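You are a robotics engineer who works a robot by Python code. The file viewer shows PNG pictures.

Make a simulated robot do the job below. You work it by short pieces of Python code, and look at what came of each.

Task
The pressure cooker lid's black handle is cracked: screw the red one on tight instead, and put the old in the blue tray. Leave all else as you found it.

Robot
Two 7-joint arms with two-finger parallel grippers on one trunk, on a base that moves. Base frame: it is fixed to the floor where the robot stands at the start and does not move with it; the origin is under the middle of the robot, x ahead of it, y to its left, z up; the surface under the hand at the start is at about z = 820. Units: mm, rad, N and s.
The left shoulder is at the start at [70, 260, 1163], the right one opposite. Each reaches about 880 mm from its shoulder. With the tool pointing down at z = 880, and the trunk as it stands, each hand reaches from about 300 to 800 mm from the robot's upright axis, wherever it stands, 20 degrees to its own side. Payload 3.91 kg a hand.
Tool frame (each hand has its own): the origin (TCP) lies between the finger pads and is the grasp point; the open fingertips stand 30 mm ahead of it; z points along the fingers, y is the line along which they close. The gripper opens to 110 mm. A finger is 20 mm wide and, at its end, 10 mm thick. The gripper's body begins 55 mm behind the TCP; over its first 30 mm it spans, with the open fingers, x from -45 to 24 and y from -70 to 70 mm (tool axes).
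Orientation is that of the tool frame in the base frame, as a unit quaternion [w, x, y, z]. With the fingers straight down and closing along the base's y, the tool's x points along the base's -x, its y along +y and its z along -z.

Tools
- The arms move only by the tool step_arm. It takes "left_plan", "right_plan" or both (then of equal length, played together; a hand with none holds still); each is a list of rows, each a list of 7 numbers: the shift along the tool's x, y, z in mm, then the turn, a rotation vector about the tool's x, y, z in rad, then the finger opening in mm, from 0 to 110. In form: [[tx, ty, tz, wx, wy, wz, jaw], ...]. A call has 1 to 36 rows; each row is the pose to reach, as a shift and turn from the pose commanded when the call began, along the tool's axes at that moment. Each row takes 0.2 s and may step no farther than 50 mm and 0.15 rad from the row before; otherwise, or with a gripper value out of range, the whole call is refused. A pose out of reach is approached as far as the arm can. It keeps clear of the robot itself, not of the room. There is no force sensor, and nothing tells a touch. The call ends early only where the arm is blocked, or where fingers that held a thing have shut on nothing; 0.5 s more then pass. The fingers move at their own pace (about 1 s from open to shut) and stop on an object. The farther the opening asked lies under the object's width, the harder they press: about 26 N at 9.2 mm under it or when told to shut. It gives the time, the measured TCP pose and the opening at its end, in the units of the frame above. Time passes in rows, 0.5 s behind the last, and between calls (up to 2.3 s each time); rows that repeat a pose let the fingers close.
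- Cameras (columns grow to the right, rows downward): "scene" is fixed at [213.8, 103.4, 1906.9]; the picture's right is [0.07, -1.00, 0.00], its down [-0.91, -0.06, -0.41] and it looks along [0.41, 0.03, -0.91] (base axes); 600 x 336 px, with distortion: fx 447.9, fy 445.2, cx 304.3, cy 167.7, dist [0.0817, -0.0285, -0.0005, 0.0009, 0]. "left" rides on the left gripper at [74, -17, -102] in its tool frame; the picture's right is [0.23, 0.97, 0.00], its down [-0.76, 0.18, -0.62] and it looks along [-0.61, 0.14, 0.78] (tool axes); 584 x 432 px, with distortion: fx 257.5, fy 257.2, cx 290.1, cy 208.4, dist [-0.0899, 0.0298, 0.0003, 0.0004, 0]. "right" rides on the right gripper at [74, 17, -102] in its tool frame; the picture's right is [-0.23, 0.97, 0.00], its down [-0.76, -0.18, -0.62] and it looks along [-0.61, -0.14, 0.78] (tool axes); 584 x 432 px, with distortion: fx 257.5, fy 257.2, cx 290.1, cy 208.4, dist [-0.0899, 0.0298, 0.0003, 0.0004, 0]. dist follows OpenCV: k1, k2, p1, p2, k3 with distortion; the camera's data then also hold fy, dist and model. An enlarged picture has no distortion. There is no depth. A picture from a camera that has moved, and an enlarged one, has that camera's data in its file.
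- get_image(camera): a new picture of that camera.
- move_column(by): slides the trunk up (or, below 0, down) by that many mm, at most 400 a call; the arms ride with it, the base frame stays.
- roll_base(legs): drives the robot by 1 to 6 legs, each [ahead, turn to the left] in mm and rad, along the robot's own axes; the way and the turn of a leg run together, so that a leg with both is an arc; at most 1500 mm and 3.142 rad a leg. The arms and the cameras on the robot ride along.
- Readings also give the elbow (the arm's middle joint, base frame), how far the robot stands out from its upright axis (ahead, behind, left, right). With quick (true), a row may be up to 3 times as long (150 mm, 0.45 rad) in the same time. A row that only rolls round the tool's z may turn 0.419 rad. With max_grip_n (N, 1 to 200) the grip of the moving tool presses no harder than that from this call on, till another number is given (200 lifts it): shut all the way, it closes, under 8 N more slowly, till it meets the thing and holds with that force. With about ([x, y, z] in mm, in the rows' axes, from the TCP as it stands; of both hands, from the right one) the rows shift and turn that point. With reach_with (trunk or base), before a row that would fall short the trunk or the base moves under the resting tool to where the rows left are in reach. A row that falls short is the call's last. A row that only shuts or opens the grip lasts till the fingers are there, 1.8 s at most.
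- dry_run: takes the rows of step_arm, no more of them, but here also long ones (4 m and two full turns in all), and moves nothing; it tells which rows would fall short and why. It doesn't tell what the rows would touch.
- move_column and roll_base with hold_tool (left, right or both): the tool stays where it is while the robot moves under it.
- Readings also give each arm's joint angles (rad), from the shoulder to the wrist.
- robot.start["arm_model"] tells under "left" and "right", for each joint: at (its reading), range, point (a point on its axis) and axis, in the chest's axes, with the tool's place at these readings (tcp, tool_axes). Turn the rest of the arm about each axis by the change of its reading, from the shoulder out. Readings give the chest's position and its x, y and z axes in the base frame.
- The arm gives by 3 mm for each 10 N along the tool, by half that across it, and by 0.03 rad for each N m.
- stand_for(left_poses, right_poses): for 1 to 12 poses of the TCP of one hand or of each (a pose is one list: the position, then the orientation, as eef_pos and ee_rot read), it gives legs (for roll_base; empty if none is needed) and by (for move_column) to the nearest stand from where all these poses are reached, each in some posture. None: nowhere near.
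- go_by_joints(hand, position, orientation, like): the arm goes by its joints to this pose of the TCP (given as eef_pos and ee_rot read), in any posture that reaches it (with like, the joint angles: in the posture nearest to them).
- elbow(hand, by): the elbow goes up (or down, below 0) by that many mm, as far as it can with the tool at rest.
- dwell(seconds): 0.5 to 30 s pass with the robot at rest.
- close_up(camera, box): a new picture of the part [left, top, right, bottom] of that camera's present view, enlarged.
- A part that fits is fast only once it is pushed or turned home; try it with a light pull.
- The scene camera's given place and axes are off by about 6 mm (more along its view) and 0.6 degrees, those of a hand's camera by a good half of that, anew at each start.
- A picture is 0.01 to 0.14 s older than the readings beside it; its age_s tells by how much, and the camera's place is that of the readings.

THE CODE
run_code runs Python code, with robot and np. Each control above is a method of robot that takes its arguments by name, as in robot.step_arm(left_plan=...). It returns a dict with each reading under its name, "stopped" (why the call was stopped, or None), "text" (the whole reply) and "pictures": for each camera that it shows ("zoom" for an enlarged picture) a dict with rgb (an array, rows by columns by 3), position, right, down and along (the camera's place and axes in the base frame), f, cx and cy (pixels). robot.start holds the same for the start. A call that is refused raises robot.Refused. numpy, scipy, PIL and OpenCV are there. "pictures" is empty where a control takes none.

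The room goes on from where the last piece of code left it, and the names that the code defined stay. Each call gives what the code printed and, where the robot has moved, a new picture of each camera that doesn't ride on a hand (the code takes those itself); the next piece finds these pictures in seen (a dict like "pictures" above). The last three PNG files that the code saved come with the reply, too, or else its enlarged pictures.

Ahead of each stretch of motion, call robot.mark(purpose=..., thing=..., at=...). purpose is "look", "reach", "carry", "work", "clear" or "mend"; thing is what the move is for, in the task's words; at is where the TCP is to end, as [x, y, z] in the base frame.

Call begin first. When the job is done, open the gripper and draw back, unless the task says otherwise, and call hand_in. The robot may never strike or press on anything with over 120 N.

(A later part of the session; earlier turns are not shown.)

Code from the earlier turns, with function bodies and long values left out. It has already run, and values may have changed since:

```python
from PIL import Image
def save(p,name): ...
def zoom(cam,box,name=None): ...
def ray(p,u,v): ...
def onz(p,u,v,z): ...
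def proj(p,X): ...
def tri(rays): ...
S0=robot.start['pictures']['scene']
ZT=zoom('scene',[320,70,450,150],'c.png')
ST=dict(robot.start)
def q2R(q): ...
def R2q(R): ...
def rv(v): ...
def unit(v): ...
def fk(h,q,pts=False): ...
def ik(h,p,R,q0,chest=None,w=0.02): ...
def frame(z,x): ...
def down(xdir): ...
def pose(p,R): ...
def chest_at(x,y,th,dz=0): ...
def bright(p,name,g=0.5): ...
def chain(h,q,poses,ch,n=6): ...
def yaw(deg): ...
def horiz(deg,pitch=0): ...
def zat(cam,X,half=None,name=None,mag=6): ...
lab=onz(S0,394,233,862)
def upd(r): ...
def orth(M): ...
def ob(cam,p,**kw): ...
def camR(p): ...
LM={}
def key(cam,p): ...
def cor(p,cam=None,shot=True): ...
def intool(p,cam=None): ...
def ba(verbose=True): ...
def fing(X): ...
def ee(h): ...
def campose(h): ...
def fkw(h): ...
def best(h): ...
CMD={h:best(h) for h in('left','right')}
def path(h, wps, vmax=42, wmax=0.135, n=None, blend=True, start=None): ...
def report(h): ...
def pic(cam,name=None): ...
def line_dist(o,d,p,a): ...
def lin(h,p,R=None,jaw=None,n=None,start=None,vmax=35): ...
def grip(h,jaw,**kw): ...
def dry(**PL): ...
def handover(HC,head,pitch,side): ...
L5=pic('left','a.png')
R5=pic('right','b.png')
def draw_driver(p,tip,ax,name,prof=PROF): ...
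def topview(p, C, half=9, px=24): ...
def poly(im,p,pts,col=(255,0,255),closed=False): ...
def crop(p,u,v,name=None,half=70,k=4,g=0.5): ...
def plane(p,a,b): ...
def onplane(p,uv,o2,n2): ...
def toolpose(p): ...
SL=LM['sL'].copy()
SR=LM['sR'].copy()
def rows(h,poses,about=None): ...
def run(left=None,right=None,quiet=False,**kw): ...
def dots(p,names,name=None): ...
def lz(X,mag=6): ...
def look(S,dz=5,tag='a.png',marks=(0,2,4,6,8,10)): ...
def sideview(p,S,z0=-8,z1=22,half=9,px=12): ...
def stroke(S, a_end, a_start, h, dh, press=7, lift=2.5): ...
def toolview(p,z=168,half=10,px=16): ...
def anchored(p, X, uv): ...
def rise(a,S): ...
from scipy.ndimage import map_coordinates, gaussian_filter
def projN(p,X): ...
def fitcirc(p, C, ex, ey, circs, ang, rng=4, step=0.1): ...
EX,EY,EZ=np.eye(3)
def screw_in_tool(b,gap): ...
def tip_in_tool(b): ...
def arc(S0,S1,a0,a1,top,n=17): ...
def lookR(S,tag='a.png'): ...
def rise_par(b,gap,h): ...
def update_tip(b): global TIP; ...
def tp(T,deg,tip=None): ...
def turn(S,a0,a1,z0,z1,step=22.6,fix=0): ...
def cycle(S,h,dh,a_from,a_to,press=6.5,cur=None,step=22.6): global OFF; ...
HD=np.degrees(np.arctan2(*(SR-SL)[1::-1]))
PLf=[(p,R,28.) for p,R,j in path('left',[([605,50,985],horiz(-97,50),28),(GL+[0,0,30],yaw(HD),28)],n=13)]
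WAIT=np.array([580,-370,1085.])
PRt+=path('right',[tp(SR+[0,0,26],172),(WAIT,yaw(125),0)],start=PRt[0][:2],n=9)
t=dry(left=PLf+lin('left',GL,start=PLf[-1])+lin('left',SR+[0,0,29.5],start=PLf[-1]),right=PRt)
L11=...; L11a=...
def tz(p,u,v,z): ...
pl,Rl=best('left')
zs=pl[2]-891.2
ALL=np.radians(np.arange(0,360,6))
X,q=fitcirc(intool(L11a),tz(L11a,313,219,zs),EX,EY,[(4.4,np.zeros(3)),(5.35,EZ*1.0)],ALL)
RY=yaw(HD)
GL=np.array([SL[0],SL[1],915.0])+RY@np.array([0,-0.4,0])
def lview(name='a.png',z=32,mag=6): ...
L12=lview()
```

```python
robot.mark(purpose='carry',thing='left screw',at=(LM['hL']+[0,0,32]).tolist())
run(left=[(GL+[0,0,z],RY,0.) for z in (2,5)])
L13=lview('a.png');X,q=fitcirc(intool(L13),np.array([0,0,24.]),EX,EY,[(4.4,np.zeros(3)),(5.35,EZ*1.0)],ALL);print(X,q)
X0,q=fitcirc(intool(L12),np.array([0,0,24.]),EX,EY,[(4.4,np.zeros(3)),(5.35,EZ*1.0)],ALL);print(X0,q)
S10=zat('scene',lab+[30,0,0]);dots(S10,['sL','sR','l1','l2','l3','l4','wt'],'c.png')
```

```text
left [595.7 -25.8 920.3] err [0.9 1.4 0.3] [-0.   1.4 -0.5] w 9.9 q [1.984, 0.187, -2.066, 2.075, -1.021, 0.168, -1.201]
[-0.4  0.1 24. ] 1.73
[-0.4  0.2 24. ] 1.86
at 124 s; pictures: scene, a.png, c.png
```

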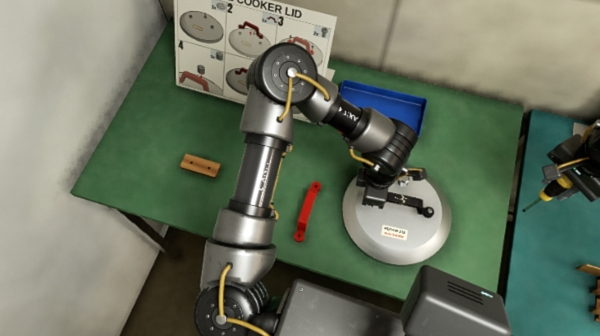

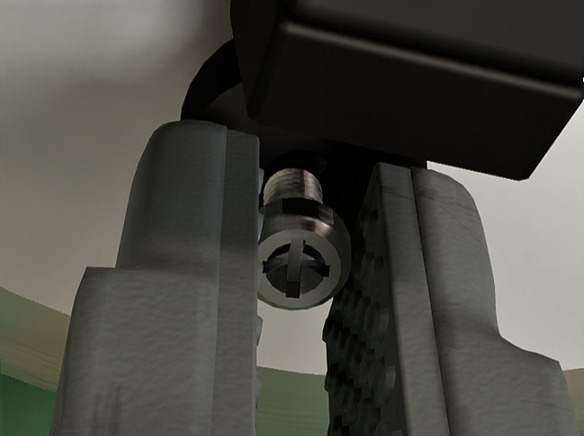

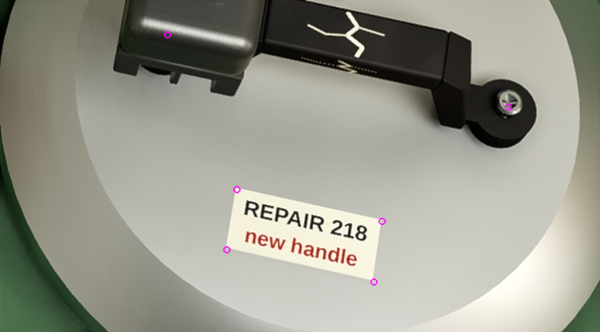

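```python
print(LM['hL'],LM['hR'],LM['b1'])
BY=yaw(-85);H1=LM['hL']+[0,0,56]
P=[(GL+[0,0,z],RY,0.) for z in (11,21)]
P+=path('left',[(GL+[0,0,52],RY,0),(H1+[-12,-60,50],BY,0),(H1,BY,0)],start=P[-1][:2])
print(len(P),dry(left=P));run(left=P)
L14=lview('a.png',z=40);L14w=pic('left','b.png')
```

```text
[682.972 440.04  831.31 ] [671.254 391.738 831.314] [684.577 362.747 831.591]
16 every row is in reach
left [682.9 441.5 886.8] err [-0.1  1.4 -0.5] [-1.7 -3.1  3.3] w 9.9 q [2.145, 1.346, -2.337, 1.801, -1.342, 0.072, -2.375]
at 128 s; pictures: scene, a.png, b.png
```

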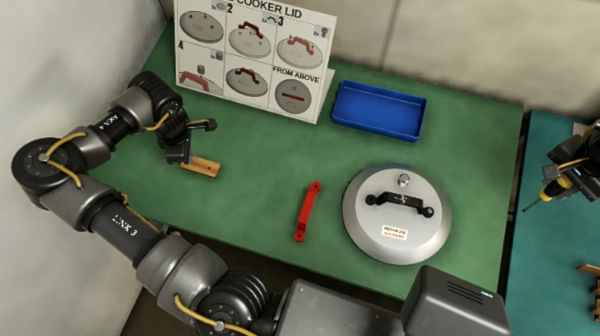

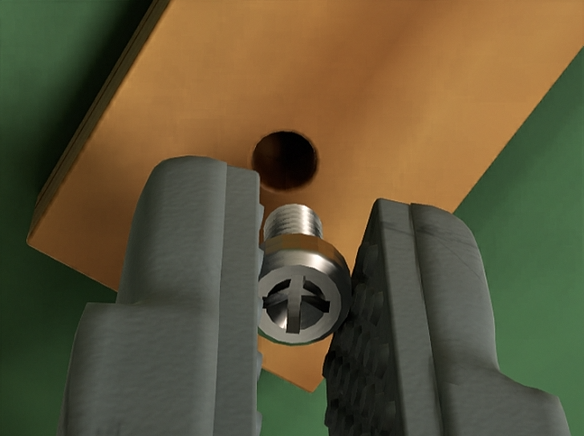

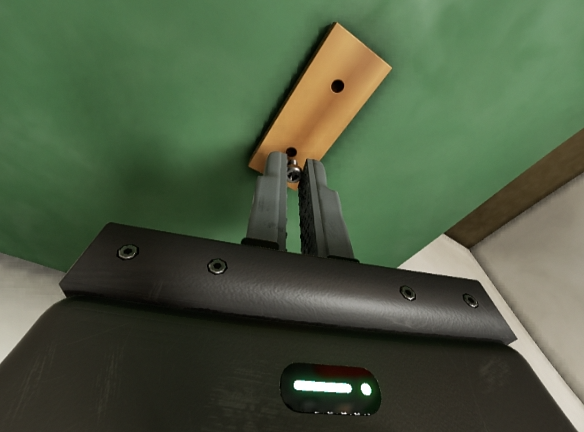

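```python
L14b=zoom('left',[230,10,440,165],'c.png');L14b['cam']='left'
pl,Rl=best('left');zs=pl[2]-LM['hL'][2]
def head_in_tool(p,z=24.): return fitcirc(intool(p),np.array([0,0,z]),EX,EY,[(4.4,np.zeros(3)),(5.35,EZ*1.0)],ALL)
print('head',head_in_tool(L14))
for r_ in(3.3,3.5,3.7): print('hole',r_,fitcirc(intool(L14),np.array([0,0,zs]),EX,EY,[(r_,np.zeros(3))],ALL))
for z in (37,38,39,40,41): print(z,tz(L14,292,204,z)-2.8*unit([74,-17,0]))
print('shank dia',np.linalg.norm(tz(L14,265,232,35)-tz(L14,323,232,35)))
hRt=fitcirc(intool(L14b),Rl.T@(LM['hR']-pl),EX,EY,[(3.5,np.zeros(3))],ALL)[0];hLt=fitcirc(intool(L14),np.array([0,0,zs]),EX,EY,[(3.5,np.zeros(3))],ALL)[0]
print(hRt,np.linalg.norm(hRt-hLt))
ob('left',L14,hL=tuple(proj(intool(L14),hLt)),b3=(28,245));ob('left',L14b,hR=tuple(proj(intool(L14b),hRt)))
ba(['sL','sR','hL','hR','rF','rN'])
```

```text
head (array([-0.3,  0.1, 24. ]), 1.81)
hole 3.3 (array([-0.7 , -0.7 , 55.45]), 3.25)
hole 3.5 (array([-0.9 , -0.6 , 55.45]), 3.89)
hole 3.7 (array([-1.  , -0.5 , 55.45]), 3.9)
37 [ 0.608 -0.256 37.   ]
38 [ 0.103 -0.123 38.   ]
39 [-0.402  0.01  39.   ]
40 [-0.906  0.143 40.   ]
41 [-1.411  0.276 41.   ]
shank dia 5.805823190585696
[45.885 15.418 55.492] 49.4515072352317
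rms px 0.89 []
scene [-1.512  0.737 -6.213] [-1.574 -4.24  -3.289] +- [3.3 3.4 1.6]
left [-2.152 -0.339  0.426] [ 2.825  3.899 -1.532] +- [0.4 0.4 0.5]
right [ 0.347 -4.418  8.37 ] [ 1.983  0.173 -4.297] +- [0.4 0.4 0.5]
hL [683.4 441.4 830.8] [0.5 0.7 1. ]
hR [671.6 393.  830.8] [0.5 0.6 1. ]
rF [639.8 108.8 830.1] [0.5 0.5 0.9]
rN [503.7 141.7 830.1] [0.6 0.6 0.9]
sL [594.3 -27.  886.1] [0.4 0.4 0.7]
sR [ 573.  -165.6  886.1] [0.5 0.5 0.7]
at 128 s; pictures: c.png
```

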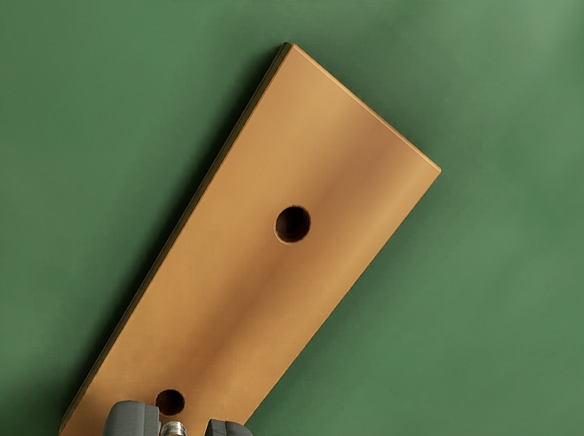

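```python
H2=H1+BY@np.array([-0.9,-0.6,0]);H2[2]=830.8+41.5
run(left=lin('left',H2,n=2))
L15=lview('a.png',z=38);pl,Rl=best('left');zs=pl[2]-LM['hL'][2];print(zs)
UP=np.radians(np.arange(-80,60,5))
print('hole',fitcirc(intool(L15),np.array([0,0,zs]),EX,EY,[(3.6,np.zeros(3))],UP,rng=2));crop(L15,292,215,'b.png',half=60,k=5,g=.7)
```

```text
left [683.4 442.2 871.5] err [-0.1  1.2 -0.8] [-1.6 -3.4  3.2] w 9.9 q [2.101, 1.342, -2.344, 1.791, -1.295, 0.056, -2.379]
40.712613255040765
hole (array([-1.9  ,  0.4  , 40.713]), 3.25)
at 129 s; pictures: scene, a.png, b.png
```

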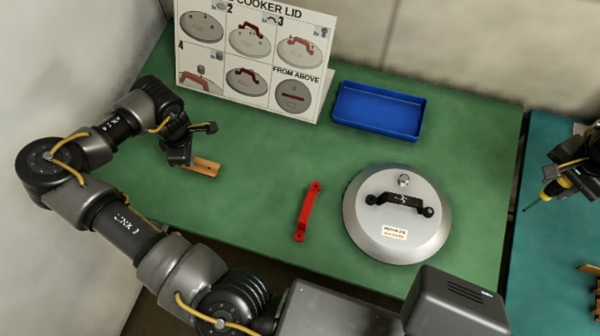

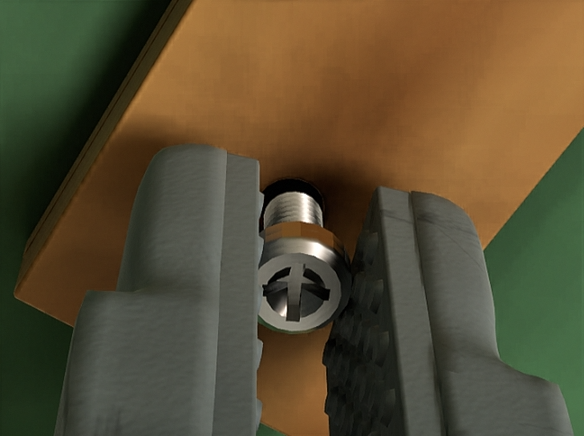

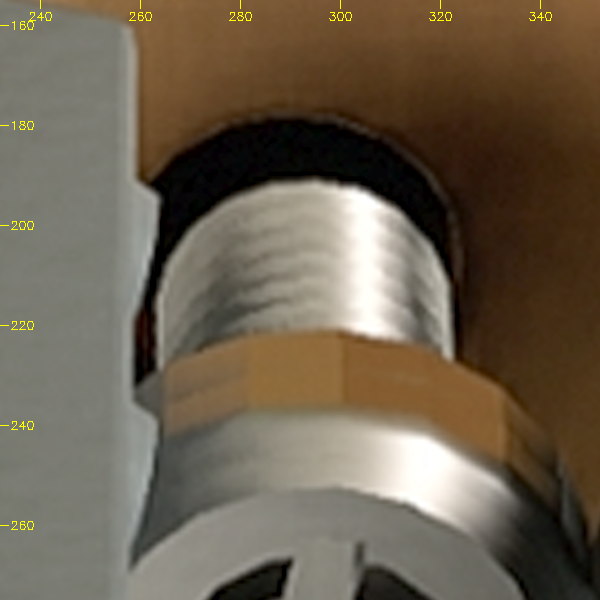

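```python
print(tz(L15,291,178.5,41.2)-3.6*unit([74,-17,0]))
H3=H2+BY@np.array([-0.25,0,0]);H3[2]=830.8+33.5
run(left=lin('left',H3,n=3))
L16=lview('a.png',z=38);print('head',head_in_tool(L16))
```

```text
[-0.693 -0.007 41.2  ]
left [683.8 443.4 862.3] err [ 0.4  2.2 -2. ] [-1.2 -4.4  4. ] w 9.9 q [1.991, 1.354, -2.236, 1.775, -1.302, 0.033, -2.395]
head (array([-0.2,  0.1, 24. ]), 1.85)
at 130 s; pictures: scene, a.png
```

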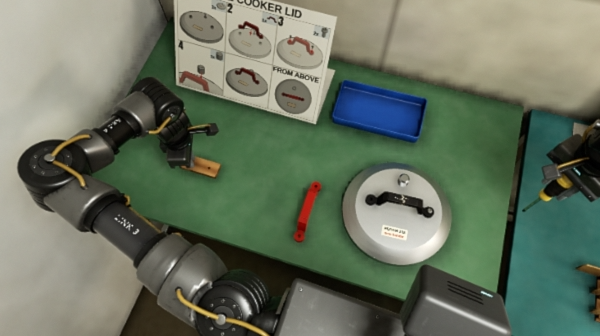

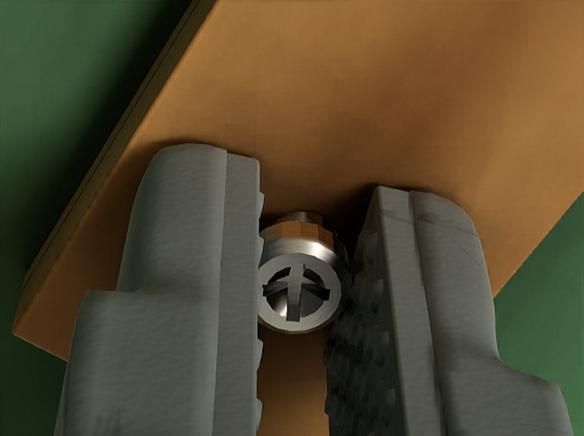

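```python
robot.mark(purpose='clear',thing='left screw',at=(H3+[0,0,30]).tolist())
grip('left',22,quiet=True);L17=lview('a.png',z=38)
for z in (24,25,26,27,28): print(head_in_tool(L17,z))
PARK1=H3.copy()
GR=np.array([SR[0],SR[1],915.0])
robot.mark(purpose='reach',thing='right screw of the black handle',at=GR.tolist())
P=path('left',[(H3+[0,0,45],BY,22),([640,240,975],yaw(-90),22),(GR+[3,20,75],RY,22),(GR+[0,0,25],RY,22)])
print([tuple((p+R[:,2]*30).round(0)[1:].astype(int).tolist()) for p,R,j in P]);t=dry(left=P);print(t)
```

```text
(array([ 0.4, -0.1, 24. ]), 2.48)
(array([-0.1,  0. , 25. ]), 2.44)
(array([-0.7,  0.1, 26. ]), 2.38)
(array([-1.3,  0.3, 27. ]), 2.36)
(array([-1.9,  0.5, 28. ]), 2.3)
[(441, 855), (424, 883), (387, 897), (347, 910), (310, 922), (271, 935), (232, 944), (191, 947), (149, 949), (108, 950), (67, 952), (26, 953), (-16, 955), (-55, 956), (-96, 958), (-135, 956), (-158, 929), (-166, 910)]
every row is in reach
at 131 s; pictures: scene, a.png
```

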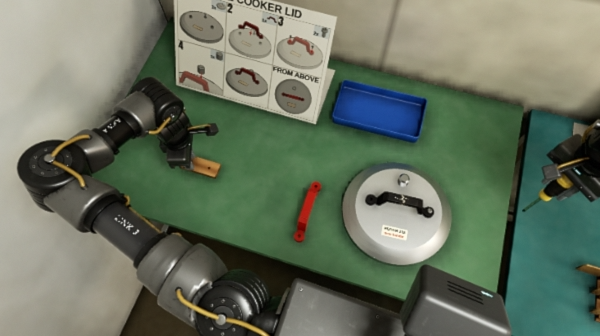

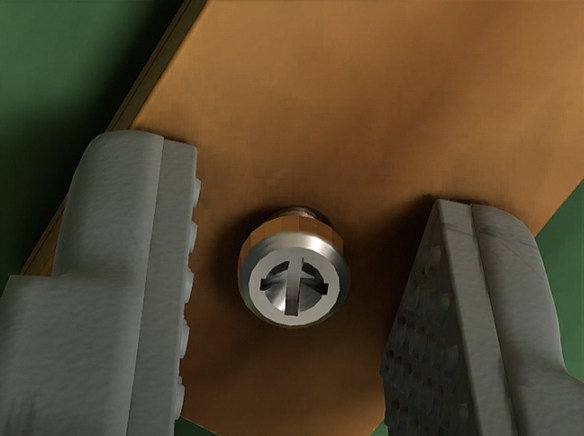

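```python
P=path('left',[(H3+[0,0,45],BY,22),([640,240,975],yaw(-90),22),(GR+[1,4,78],RY,22),(GR+[0,0,22],RY,22)])
run(left=P)
L18=lview('a.png',z=46);pl,Rl=best('left');X,q=head_in_tool(L18,CMD['left'][0][2]-891.1);print(X,q)
```

```text
left [ 572.8 -163.4  935.9] err [-0.2  2.2 -1.1] [ 1.3 -3.5  2.5] w 21.7 q [1.937, -0.136, -1.922, 1.703, -1.129, 0.305, -1.189]
[ 1.1 -0.3 45.9] 2.7
at 135 s; pictures: scene, a.png
```

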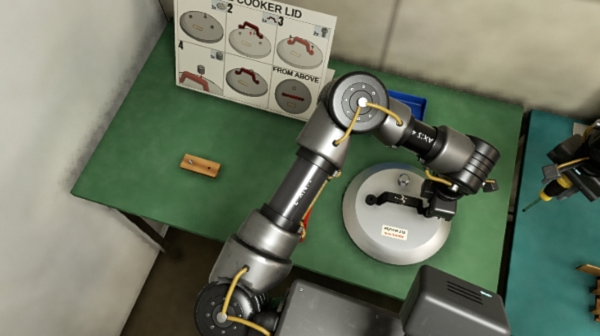

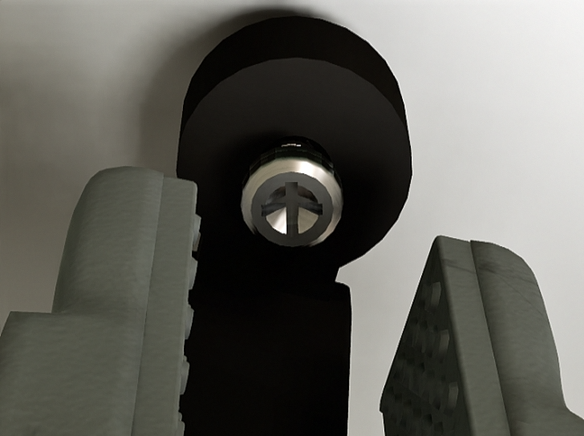

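```python
GR=GR+RY@np.array([1.3,-0.3,0])
run(left=lin('left',GR,RY,22,n=3)+[(GR,RY,0.)],max_grip_n=14)
L19=lview('a.png');print(head_in_tool(L19))
robot.mark(purpose='carry',thing='right screw',at=(LM['hR']+[0,0,33]).tolist())
run(left=[(GR+[0,0,z],RY,0.) for z in (2,6,13)])
L20=lview('b.png');print(head_in_tool(L20))
```

```text
left [ 573.2 -165.8  916.1] err [0.  1.1 1.1] [ 1.4 -3.4  2.5] w 9.9 q [1.897, -0.148, -1.946, 1.686, -1.117, 0.271, -1.194]
(array([-0.4,  0. , 24. ]), 1.57)
left [ 572.4 -166.3  928.4] err [-0.7  0.7  0.4] [ 0.5 -3.3  2.9] w 9.9 q [1.92, -0.145, -1.929, 1.691, -1.127, 0.293, -1.19]
(array([-0.4,  0.1, 24. ]), 1.64)
at 138 s; pictures: scene, a.png, b.png
```

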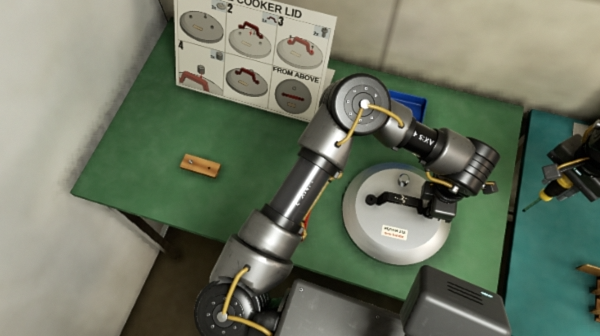

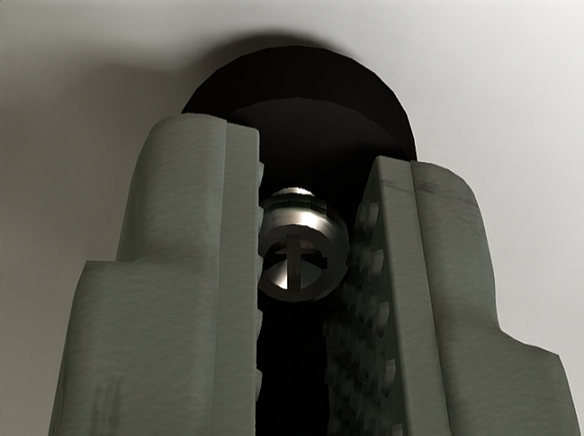

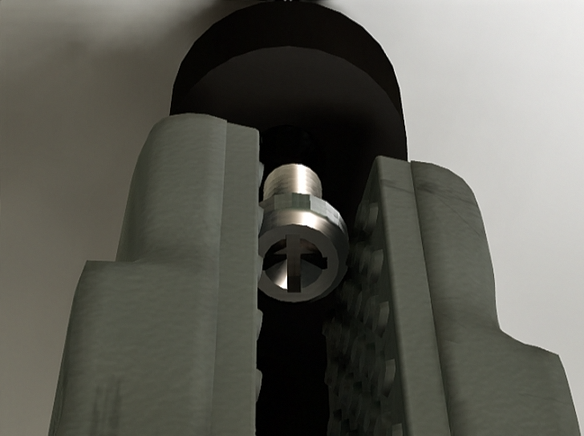

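```python
H4=PARK1+(LM['hR']-LM['hL']);H4[2]=830.8+53
P=path('left',[(GR+[1,4,82],RY,0),([640,220,975],yaw(-90),0),(H4+[-3,-15,35],BY,0),(H4,BY,0)])
print([tuple((p+R[:,2]*39).round(0)[1:].astype(int).tolist()) for p,R,j in P]);run(left=P)
L21=lview('a.png',z=40);print('head',head_in_tool(L21));X,q=fitcirc(intool(L21),np.array([0,0,H4[2]-831.9]),EX,EY,[(3.6,np.zeros(3))],ALL);print(X,q)
```

```text
[(-166, 910), (-159, 947), (-128, 956), (-87, 954), (-46, 951), (-4, 949), (37, 947), (78, 944), (117, 942), (158, 940), (199, 937), (239, 929), (278, 915), (317, 901), (356, 887), (385, 863), (393, 845)]
left [672.1 394.2 880.7] err [ 0.4  1.3 -3.1] [-3.3  1.2  3.4] w 9.9 q [2.07, 1.295, -2.274, 1.936, -1.318, 0.047, -2.189]
head (array([-0.3,  0.1, 24. ]), 1.72)
[-1.   0.5 51.9] 3.54
at 142 s; pictures: scene, a.png
```

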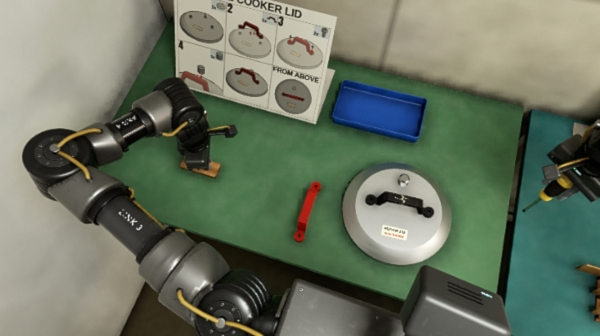

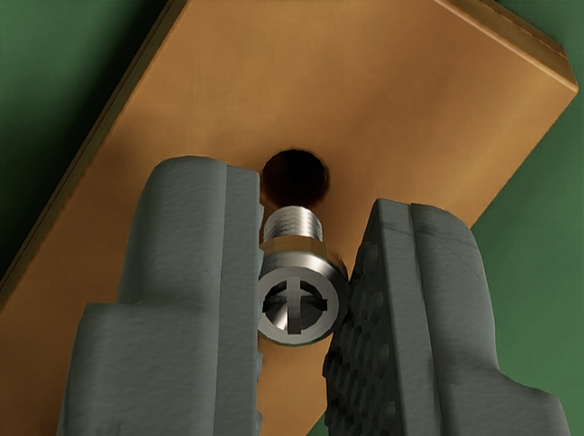

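```python
H5=H4+BY@np.array([-0.8,0.4,0]);H5[2]=830.8+41.5
run(left=lin('left',H5,n=2))
L22=lview('a.png',z=38);crop(L22,292,215,'b.png',half=60,k=5,g=.7)
```

```text
left [670.9 394.7 869. ] err [-0.3  1.  -3.3] [-3.8  1.5  2.8] w 9.9 q [2.039, 1.295, -2.279, 1.93, -1.288, 0.03, -2.196]
at 143 s; pictures: scene, a.png, b.png
```

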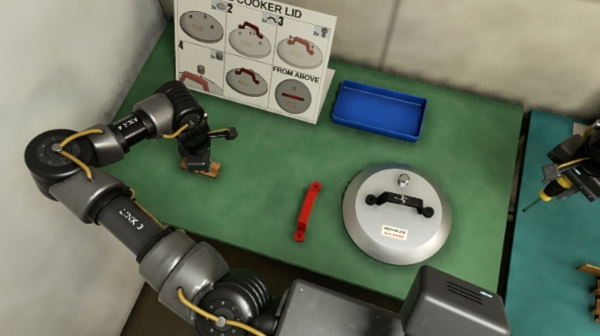

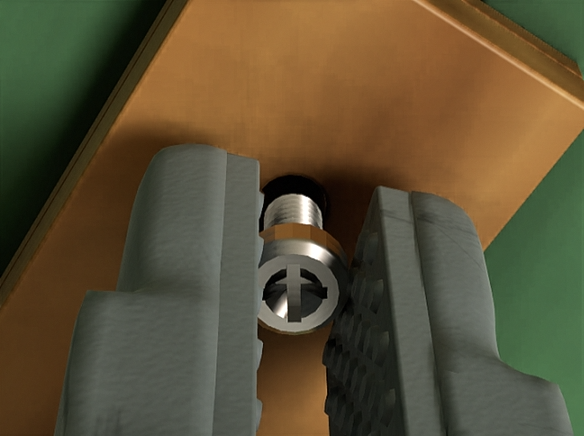

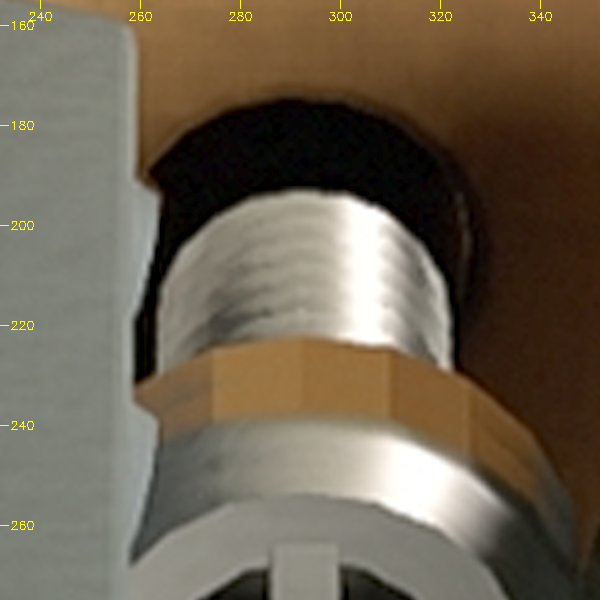

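```python
print(ee('left')[0],campose('left')[0],fkw('left')[0],ST['chest position'],ST['trunk travel left (down, up)'])
def edge_width(p,zs,a,b):
    # block edges (wood against table) as lines in the tool plane z=zs
    im=p['rgb'].astype(float);m=gaussian_filter((im[...,0]-im[...,1])/(im[...,0]+im[...,1]+5),1);out=[]
    for (v0,v1,u0,u1,sg) in (a,b):
        pts=[]
        for v in range(v0,v1,3):
            row=m[v,u0:u1]*sg;k=np.where((row[:-1]<0.03*sg)&(row[1:]>=0.03*sg))[0]
            if len(k): k=k[0] if sg>0 else k[-1];pts.append(tz(p,u0+k+(0.03*sg-row[k])/(row[k+1]-row[k]),v,zs)[:2])
        out.append(np.array(pts))
    d=np.linalg.svd(np.r_[out[0]-out[0].mean(0),out[1]-out[1].mean(0)])[2];return abs((out[0].mean(0)-out[1].mean(0))@d[1]),d[0]
print(edge_width(L15,41,(10,200,20,230,1),(135,225,490,584,-1)))
print(edge_width(L22,41,(10,200,20,230,1),(150,230,490,584,-1)))
```

```text
[670.1 395.5 868.2] [671.205 394.115 868.348] [671.272 394.531 870.382] [155.1, -7.3, 1162.9] [-673.0, 267.0]
(np.float64(41.3898240441371), array([-0.946, -0.324]))
(np.float64(41.891362648790896), array([-0.946, -0.325]))
at 143 s; pictures: none, as the robot has not moved
```

```python
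print(tz(L22,293,175,39.2)-3.6*unit([74,-17,0]),tz(L22,293,193,38.6)-2.8*unit([74,-17,0]))
H6=H5+BY@np.array([0.9,-0.15,0]);PARK2=H6+[0,0,-6.2]
run(left=[(H6,BY,0.),(H6+[0,0,-3],BY,0.),(PARK2,BY,0.)])
L23=lview('a.png',z=38);print('head',head_in_tool(L23))
```

```text
[ 0.721 -0.163 39.2  ] [-0.157  0.058 38.6  ]
left [671.7 393.9 865.4] err [ 0.3  1.1 -0.7] [-3.7  0.8  3.8] w 9.9 q [2.023, 1.292, -2.279, 1.927, -1.272, 0.023, -2.194]
head (array([-0.4, -0.1, 24. ]), 1.72)
at 144 s; pictures: scene, a.png
```

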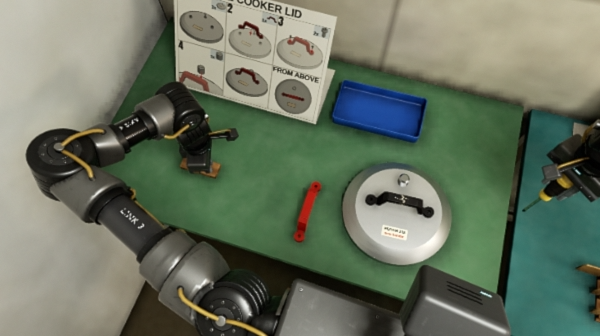

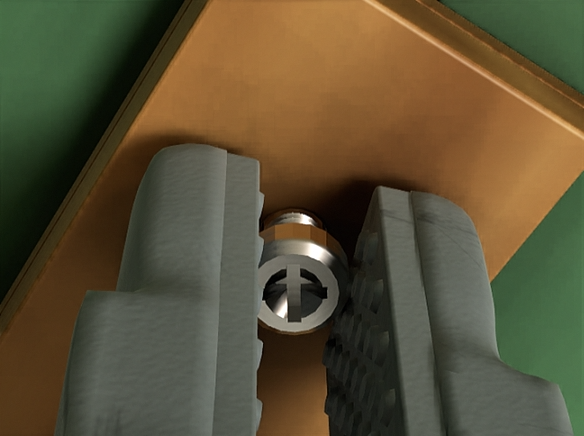

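```python
PARK2=PARK2+[0,0,-1.0]
robot.mark(purpose='clear',thing='right screw',at=(PARK2+[0,0,30]).tolist())
run(left=[(PARK2,BY,0.),(PARK2,BY,22.)]);L24=lview('a.png',z=38);print(head_in_tool(L24,25))
HC0=(LM['sL']+LM['sR'])/2;GH=np.array([HC0[0],HC0[1],939.])+RY[:,0]*5
robot.mark(purpose='reach',thing='black handle',at=GH.tolist())
P=path('left',[(PARK2+[0,0,45],BY,22),([635,200,975],yaw(-90),44),(GH+[3,20,52],RY,44),(GH+[0,0,30],RY,44)])
print([tuple((p+R[:,2]*30).round(0)[1:].astype(int).tolist()) for p,R,j in P]);run(left=P)
L25=pic('left','b.png');L25a=zat('left',LM['sR']+[0,0,-4],name='c.png')
```

```text
left [671.5 393.4 863.7] err [ 0.1  0.7 -1.4] [-3.8  0.1  2. ] w 21.8 q [2.019, 1.29, -2.279, 1.925, -1.269, 0.021, -2.196]
(array([-0.5,  0.1, 25. ]), 2.39)
[(393, 856), (377, 883), (340, 898), (303, 910), (264, 923), (227, 936), (188, 945), (149, 948), (108, 950), (69, 952), (28, 955), (-11, 957), (-53, 959), (-87, 953), (-101, 939)]
left [583.5 -99.4 968.8] err [ 0.6  1.8 -0.2] [ 1.6  1.5 -3. ] w 43.5 q [1.998, 0.045, -1.881, 1.899, -1.161, 0.316, -1.185]
at 148 s; pictures: scene, a.png, b.png, c.png
```

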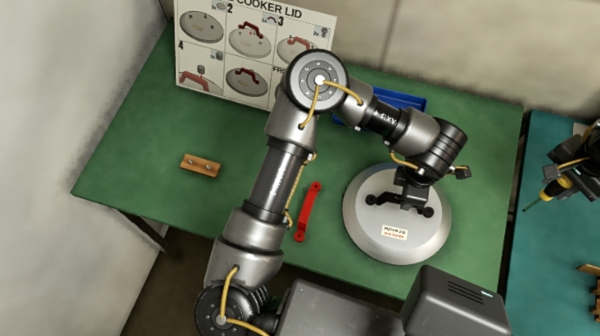

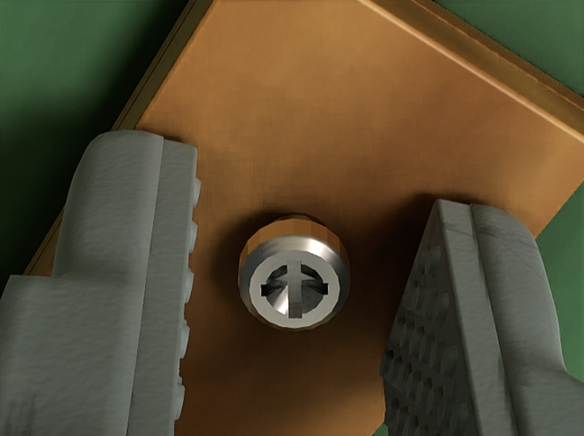

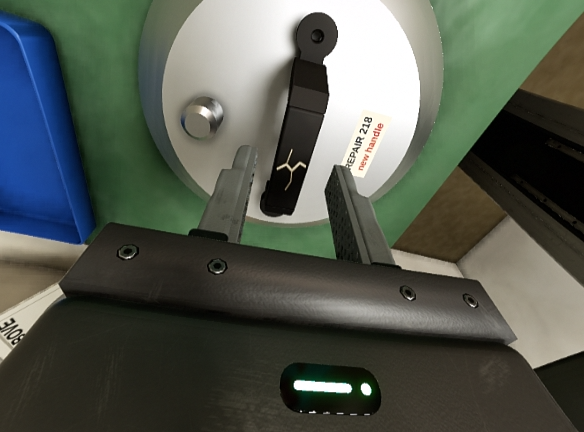

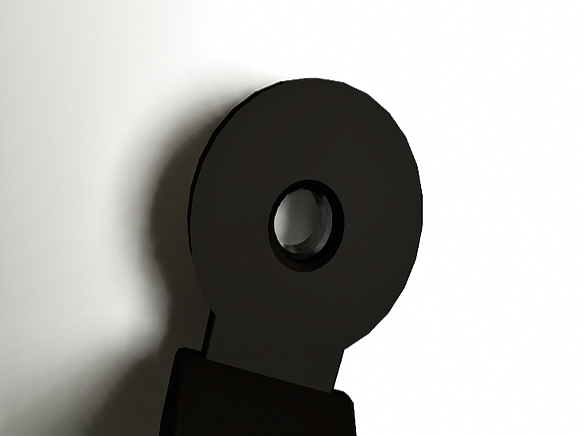

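```python
pl,Rl=best('left')
FOOT=np.radians(np.arange(-125,126,5))
def foot_in_tool(p,C,rng=4): return fitcirc(intool(p),np.array(C,float),EX,EY,[(12.9,np.zeros(3)),(4.2,np.zeros(3))],FOOT,rng=rng)
print(foot_in_tool(L25a,[66,0,pl[2]-882]))
run(left=lin('left',GH,RY,36,n=3)+[(GH,RY,0.)],max_grip_n=200)
def ltool(X,name=None,mag=6):
    u,v=proj(intool(L11,'left'),np.array(X,float));w=292/mag;h=216/mag;u=min(max(u,w),584-w);v=min(max(v,h),432-h);b=zoom('left',[u-w,v-h,u+w,v+h],name);b['cam']='left';return b
OLDW=pic('left','a.png');OLDF=ltool([66,0,57],'b.png',mag=5);OLDL=zat('left',lab,name='c.png',mag=3);OLDP=best('left');OLDQ=ST['left_joint angles']
OLDFOOT=foot_in_tool(OLDF,[66,0,57]);print(OLDFOOT)
```

```text
(array([66.1  ,  0.4  , 86.836]), 5.0)
left [ 583.9 -100.7  940.5] err [0.9 0.5 1.5] [ 0.7  2.1 -3.3] w 20.8 q [1.943, 0.035, -1.913, 1.895, -1.145, 0.253, -1.187]
(array([65.8, -0.1, 57. ]), 5.14)
at 149 s; pictures: scene, a.png, b.png, c.png
```

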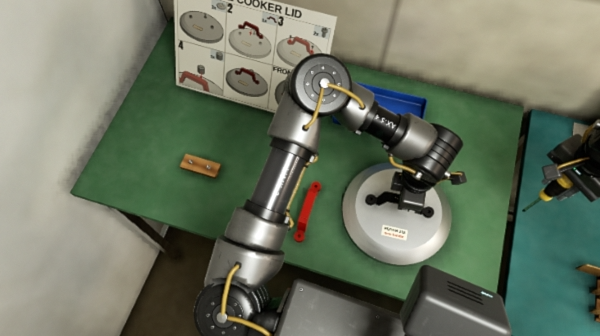

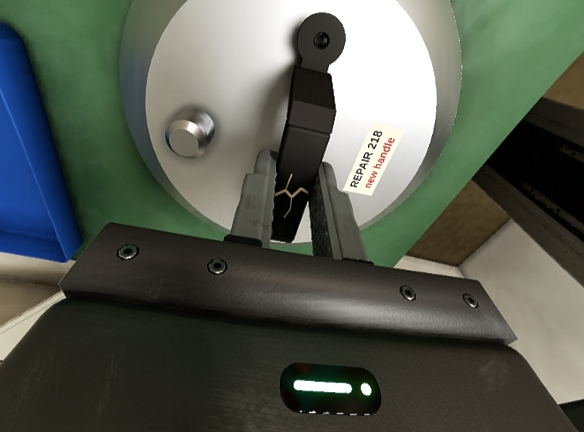

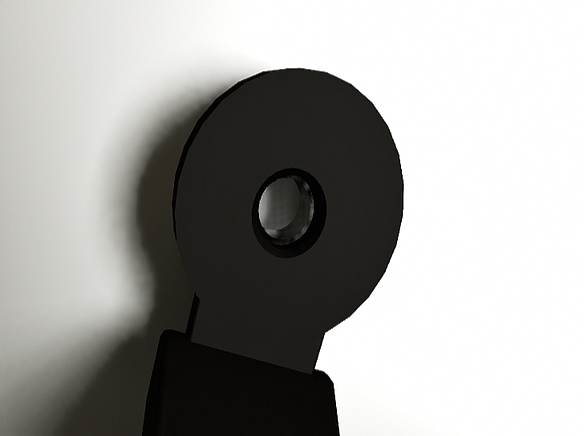

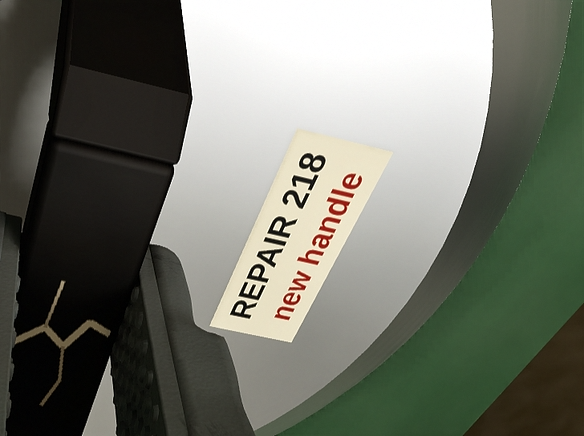

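```python
cz=cor(ZT,'scene');c5=cor(L5)
TR=[tri([ray(cz,*a),ray(c5,*b)]) for a,b in(((472,122),(125,42)),((438,278),(193,81)),((87,191),(80,211)))];print(TR)
zr=np.mean([t[0][2] for t in TR]);C4=np.array([onz(cz,u,v,zr) for u,v in [(130,40),(475,120),(440,281),(84,192)]]);print(C4,C4.mean(0))
tl=unit((C4[1]-C4[0])+(C4[2]-C4[3]));ta=np.degrees(np.arctan2(tl[1],tl[0]));TY=yaw(ta);print(ta,TY[:,1])
TP=C4.mean(0)+TY[:,1]*16-tl*7;TP[2]=890.5;print(TP)
P=[(GH+[0,0,z],RY,0.) for z in(3,10)]
P+=path('left',[(GH+[0,0,52],RY,0),((GH+TP)/2*[1,1,0]+[0,0,988],TY,0),(TP+[0,0,62],TY,0),(TP+[0,0,6],TY,0)],start=P[-1][:2])+[(TP,TY,0.)]
print([tuple((p+R[:,2]*68.5).round(0)[[0,2]].astype(int).tolist()) for p,R,j in P]);print(dry(left=P));print(ik('left',TP,TY,np.array(ST['left_joint angles'])))
q=ik('left',TP,TY,np.array(ST['left_joint angles']))[0];C=np.array(ST['chest axes']).T;print((C@fk('left',q,True)[2].T).T+ST['chest position'])
print('card',[onz(cor(S0,'scene'),u,v,819) for u,v in [(176,85),(316,124),(335,70)]],tri([ray(cor(S0,'scene'),336,16),ray(cor(R5),322,268)]))
```

```text
[(array([ 908.337, -180.183,  853.642]), [2.1, 2.1]), (array([ 790.702, -153.999,  851.137]), [1.01, 1.01]), (array([827.474,  74.027, 868.325]), [2.94, 2.94])]
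[[ 957.608   51.557  857.701]
 [ 909.783 -180.831  857.701]
 [ 786.156 -153.812  857.701]
 [ 835.759   77.214  857.701]] [872.327 -51.468 857.701]
-101.87291462130152 [-0.979  0.206  0.   ]
[858.109 -41.326 890.5  ]
[(583, 874), (583, 880), (583, 899), (601, 921), (636, 921), (674, 921), (710, 919), (748, 912), (783, 903), (821, 894), (850, 880), (858, 847), (858, 828), (858, 822)]
every row is in reach
(array([ 1.796, -0.065, -2.566,  0.846, -0.834,  0.794, -1.978]), np.float64(0.07990482905319195), np.float64(0.0005234305973248316))
[[ 270.844  155.868 1163.291]
 [ 289.496  225.821 1163.298]
 [ 394.25   190.238 1188.461]
 [ 639.028   89.666 1221.812]
 [ 803.607  -52.242 1134.688]
 [ 857.841  -41.203 1080.461]
 [ 857.852  -41.216 1025.461]]
card [array([930.784, 531.321, 819.   ]), array([831.352, 119.864, 819.   ]), array([1017.475,   75.536,  819.   ])] (array([1016.023,  107.632,  964.623]), [55.77, 55.77])
at 149 s; pictures: scene
```

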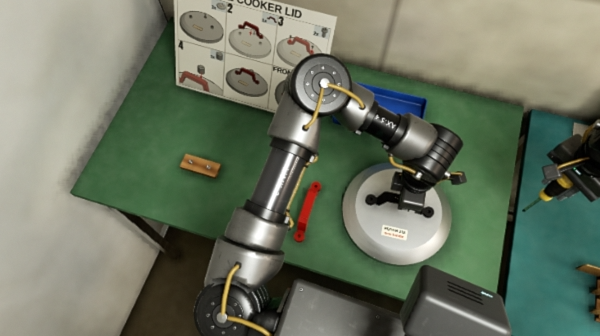

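```python
robot.mark(purpose='carry',thing='black handle',at=TP.tolist())
run(left=P)
L26=pic('left','a.png');S26=zat('scene',TP-[0,0,50],name='b.png',mag=4);print(foot_in_tool(ltool([66,0,57],'c.png',mag=5),[66,0,57]),ST['chest position'])
```

```text
left [858.4 -39.3 892.9] err [0.3 2.  2.4] [ 0.2 -1.7  0.2] w 20.8 q [1.726, -0.066, -2.381, 0.682, -1.108, 0.717, -2.231]
(array([65.7,  0. , 57. ]), 4.62) [154.5, -7.6, 1162.8]
at 152 s; pictures: scene, a.png, b.png, c.png
```

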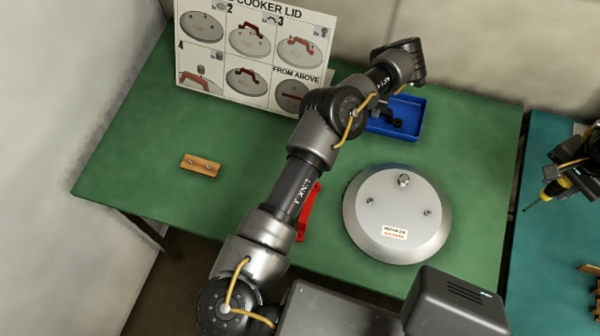

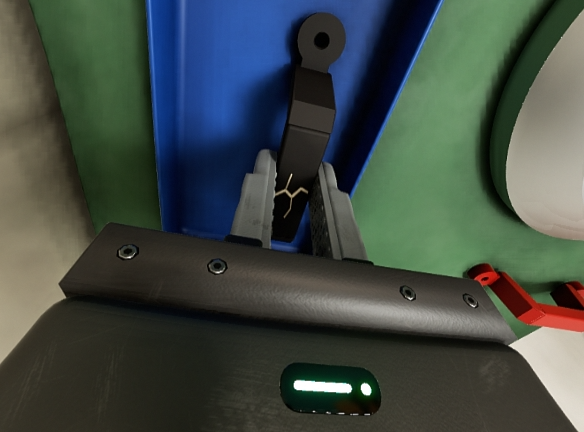

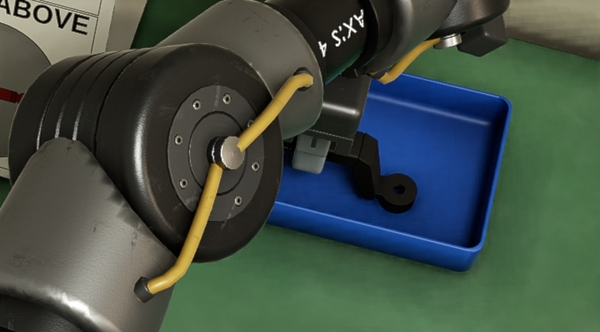

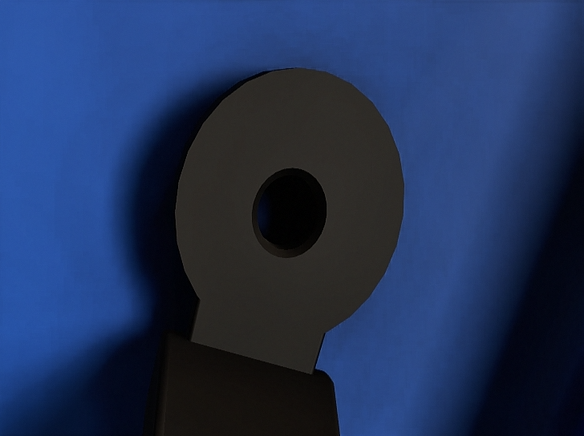

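```python
SB=zat('scene',HC0-[0,0,12],name='c.png')
robot.mark(purpose='clear',thing='black handle',at=(TP+[0,0,45]).tolist())
TP2=TP-[0,0,1.5];run(left=[(TP2,TY,0.),(TP2,TY,42.)])
rd=unit((LM['rF']-LM['rN'])*[1,1,0]);ra=np.degrees(np.arctan2(rd[1],rd[0]));RRY=yaw(ra);GRD=LM['rF']-65.5*rd+[0,0,57.5];print(ra,GRD)
P=path('left',[(TP+[0,0,52],TY,42),(GRD+[10,-6,55],RRY,42),(GRD+[0,0,30],RRY,42)])
print([tuple((p+R[:,2]*30).round(0).astype(int).tolist()) for p,R,j in P]);t=dry(left=P);print(t)
if t.startswith('every'):
    robot.mark(purpose='reach',thing='red handle',at=GRD.tolist());run(left=P)
    L27=pic('left','a.png');pl,Rl=best('left');L27a=ltool([66,0,87],'b.png');print(foot_in_tool(L27a,[66,0,pl[2]-830.1]))
```

```text
left [858.4 -39.7 889.6] err [0.3 1.6 0.6] [0.2 0.3 1.4] w 42.1 q [1.721, -0.066, -2.381, 0.681, -1.105, 0.716, -2.227]
-13.617231114033652 [576.125 124.18  887.562]
[(858, -41, 880), (852, -38, 908), (832, -26, 913), (809, -13, 913), (787, 0, 913), (763, 14, 913), (741, 28, 913), (718, 41, 913), (695, 54, 913), (672, 68, 913), (649, 81, 913), (627, 94, 913), (604, 108, 913), (584, 120, 904), (576, 124, 888)]
every row is in reach
left [575.9 124.7 917.8] err [-0.2  0.5  0.2] [-1.2  0.9  4.2] w 42.1 q [1.932, 0.62, -1.993, 2.435, -1.216, 0.037, 0.216]
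(array([64.6  ,  1.4  , 87.711]), 4.44)
at 157 s; pictures: scene, c.png, a.png, b.png
```

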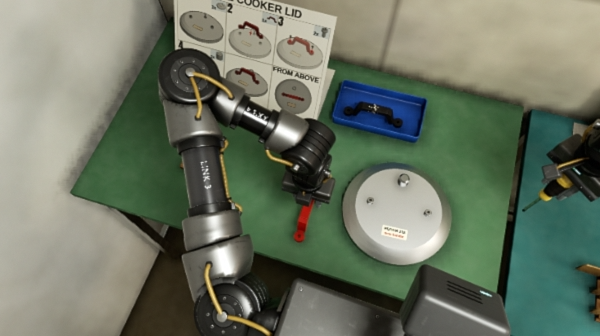

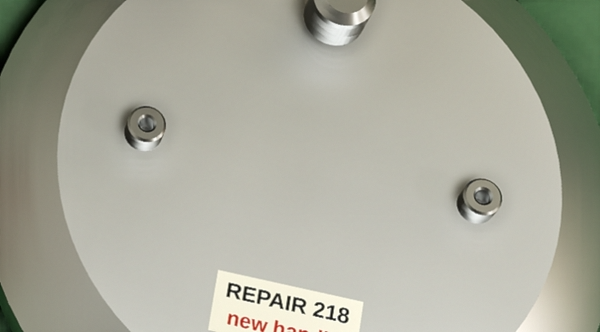

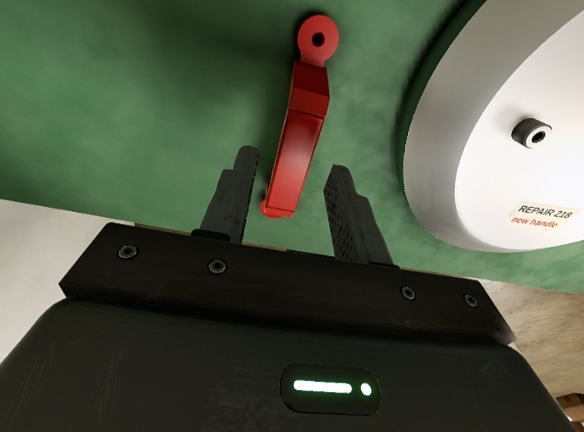

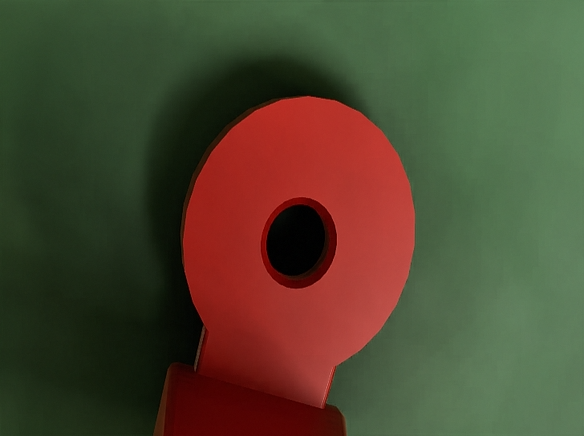

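```python
L27b=zat('left',LM['sL']-[0,0,12],name='c.png')
GRD=GRD+RRY@np.array([-1.2,1.0,0])
run(left=lin('left',GRD,RRY,34,n=3)+[(GRD,RRY,0.)])
NEWW=pic('left');NEWF=ltool([66,0,57],mag=5);NEWFOOT=foot_in_tool(NEWF,[66,0,57]);print(NEWFOOT,OLDFOOT)
Image.fromarray(((NEWW['rgb'].astype(int)+OLDW['rgb'])//2).astype(np.uint8)).resize((1168,864)).crop((400,0,800,520)).resize((800,1040)).save('a.png')
Image.fromarray(((NEWF['rgb'].astype(int)+OLDF['rgb'])//2).astype(np.uint8)).save('b.png')
```

```text
left [575.  123.7 887.1] err [ 0.3  0.2 -0.4] [-1.   2.5  4.6] w 21.0 q [1.845, 0.606, -2.018, 2.409, -1.211, -0.056, 0.199]
(array([65.7,  0.1, 57. ]), 4.27) (array([65.8, -0.1, 57. ]), 5.14)
at 159 s; pictures: scene, c.png, a.png, b.png
```

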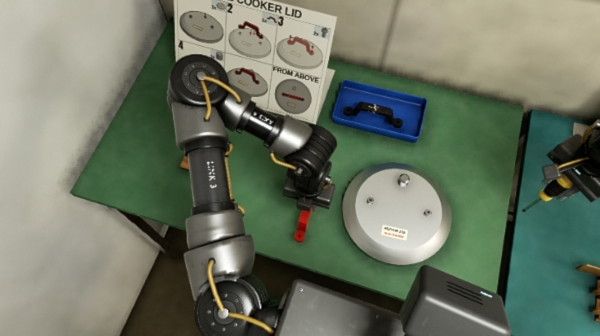

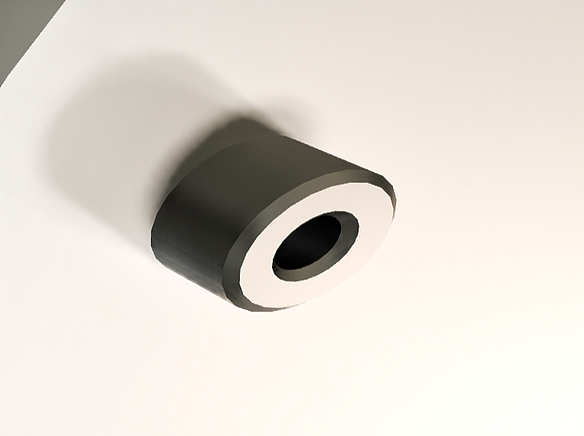

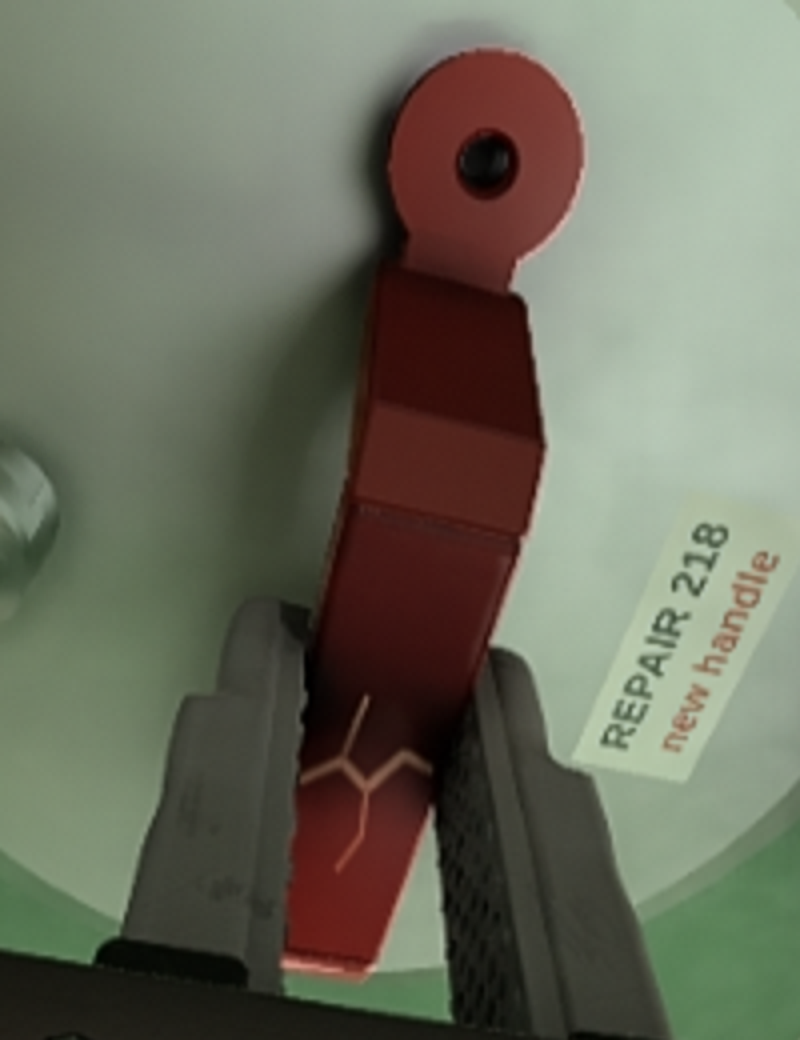

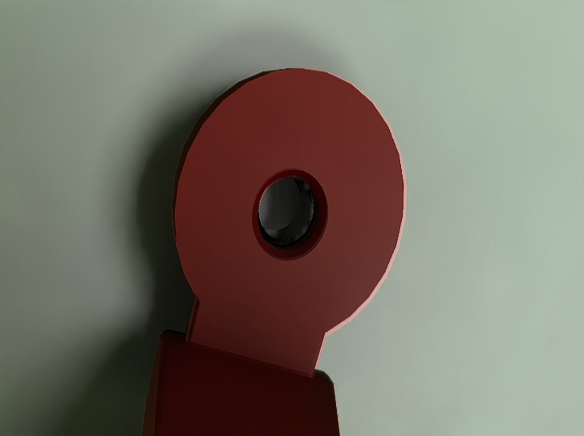

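```python
HV=GH+[0,0,11]
P=path('left',[(GRD+[0,-3,72],RRY,0),(GH+[0,4,38],RY,0),(HV,RY,0)])
print([tuple((p+R@np.array([79,0,68.5])).round(0).astype(int).tolist()) for p,R,j in P]);t=dry(left=P);print(t)
if t.startswith('every'):
    robot.mark(purpose='carry',thing='red handle',at=GH.tolist());run(left=P)
    N1=ltool([66,0,57],'a.png',mag=5);print(foot_in_tool(N1,[66,0,57]));N1L=zat('left',lab,name='b.png',mag=3);N1S=zat('scene',HC0,name='c.png')
```

```text
[(652, 104, 840), (651, 101, 876), (650, 82, 892), (647, 54, 894), (643, 27, 895), (637, -1, 897), (631, -27, 898), (623, -52, 900), (615, -76, 901), (606, -100, 903), (597, -121, 904), (588, -141, 906), (579, -160, 907), (572, -175, 899), (571, -179, 882)]
every row is in reach
left [ 583.4 -101.7  949.7] err [ 0.5 -0.5 -0.3] [-0.6 -3.3  2.8] w 21.0 q [1.963, 0.031, -1.901, 1.897, -1.15, 0.269, -1.173]
(array([65.7,  0.1, 57. ]), 5.25)
at 162 s; pictures: scene, a.png, b.png, c.png
```

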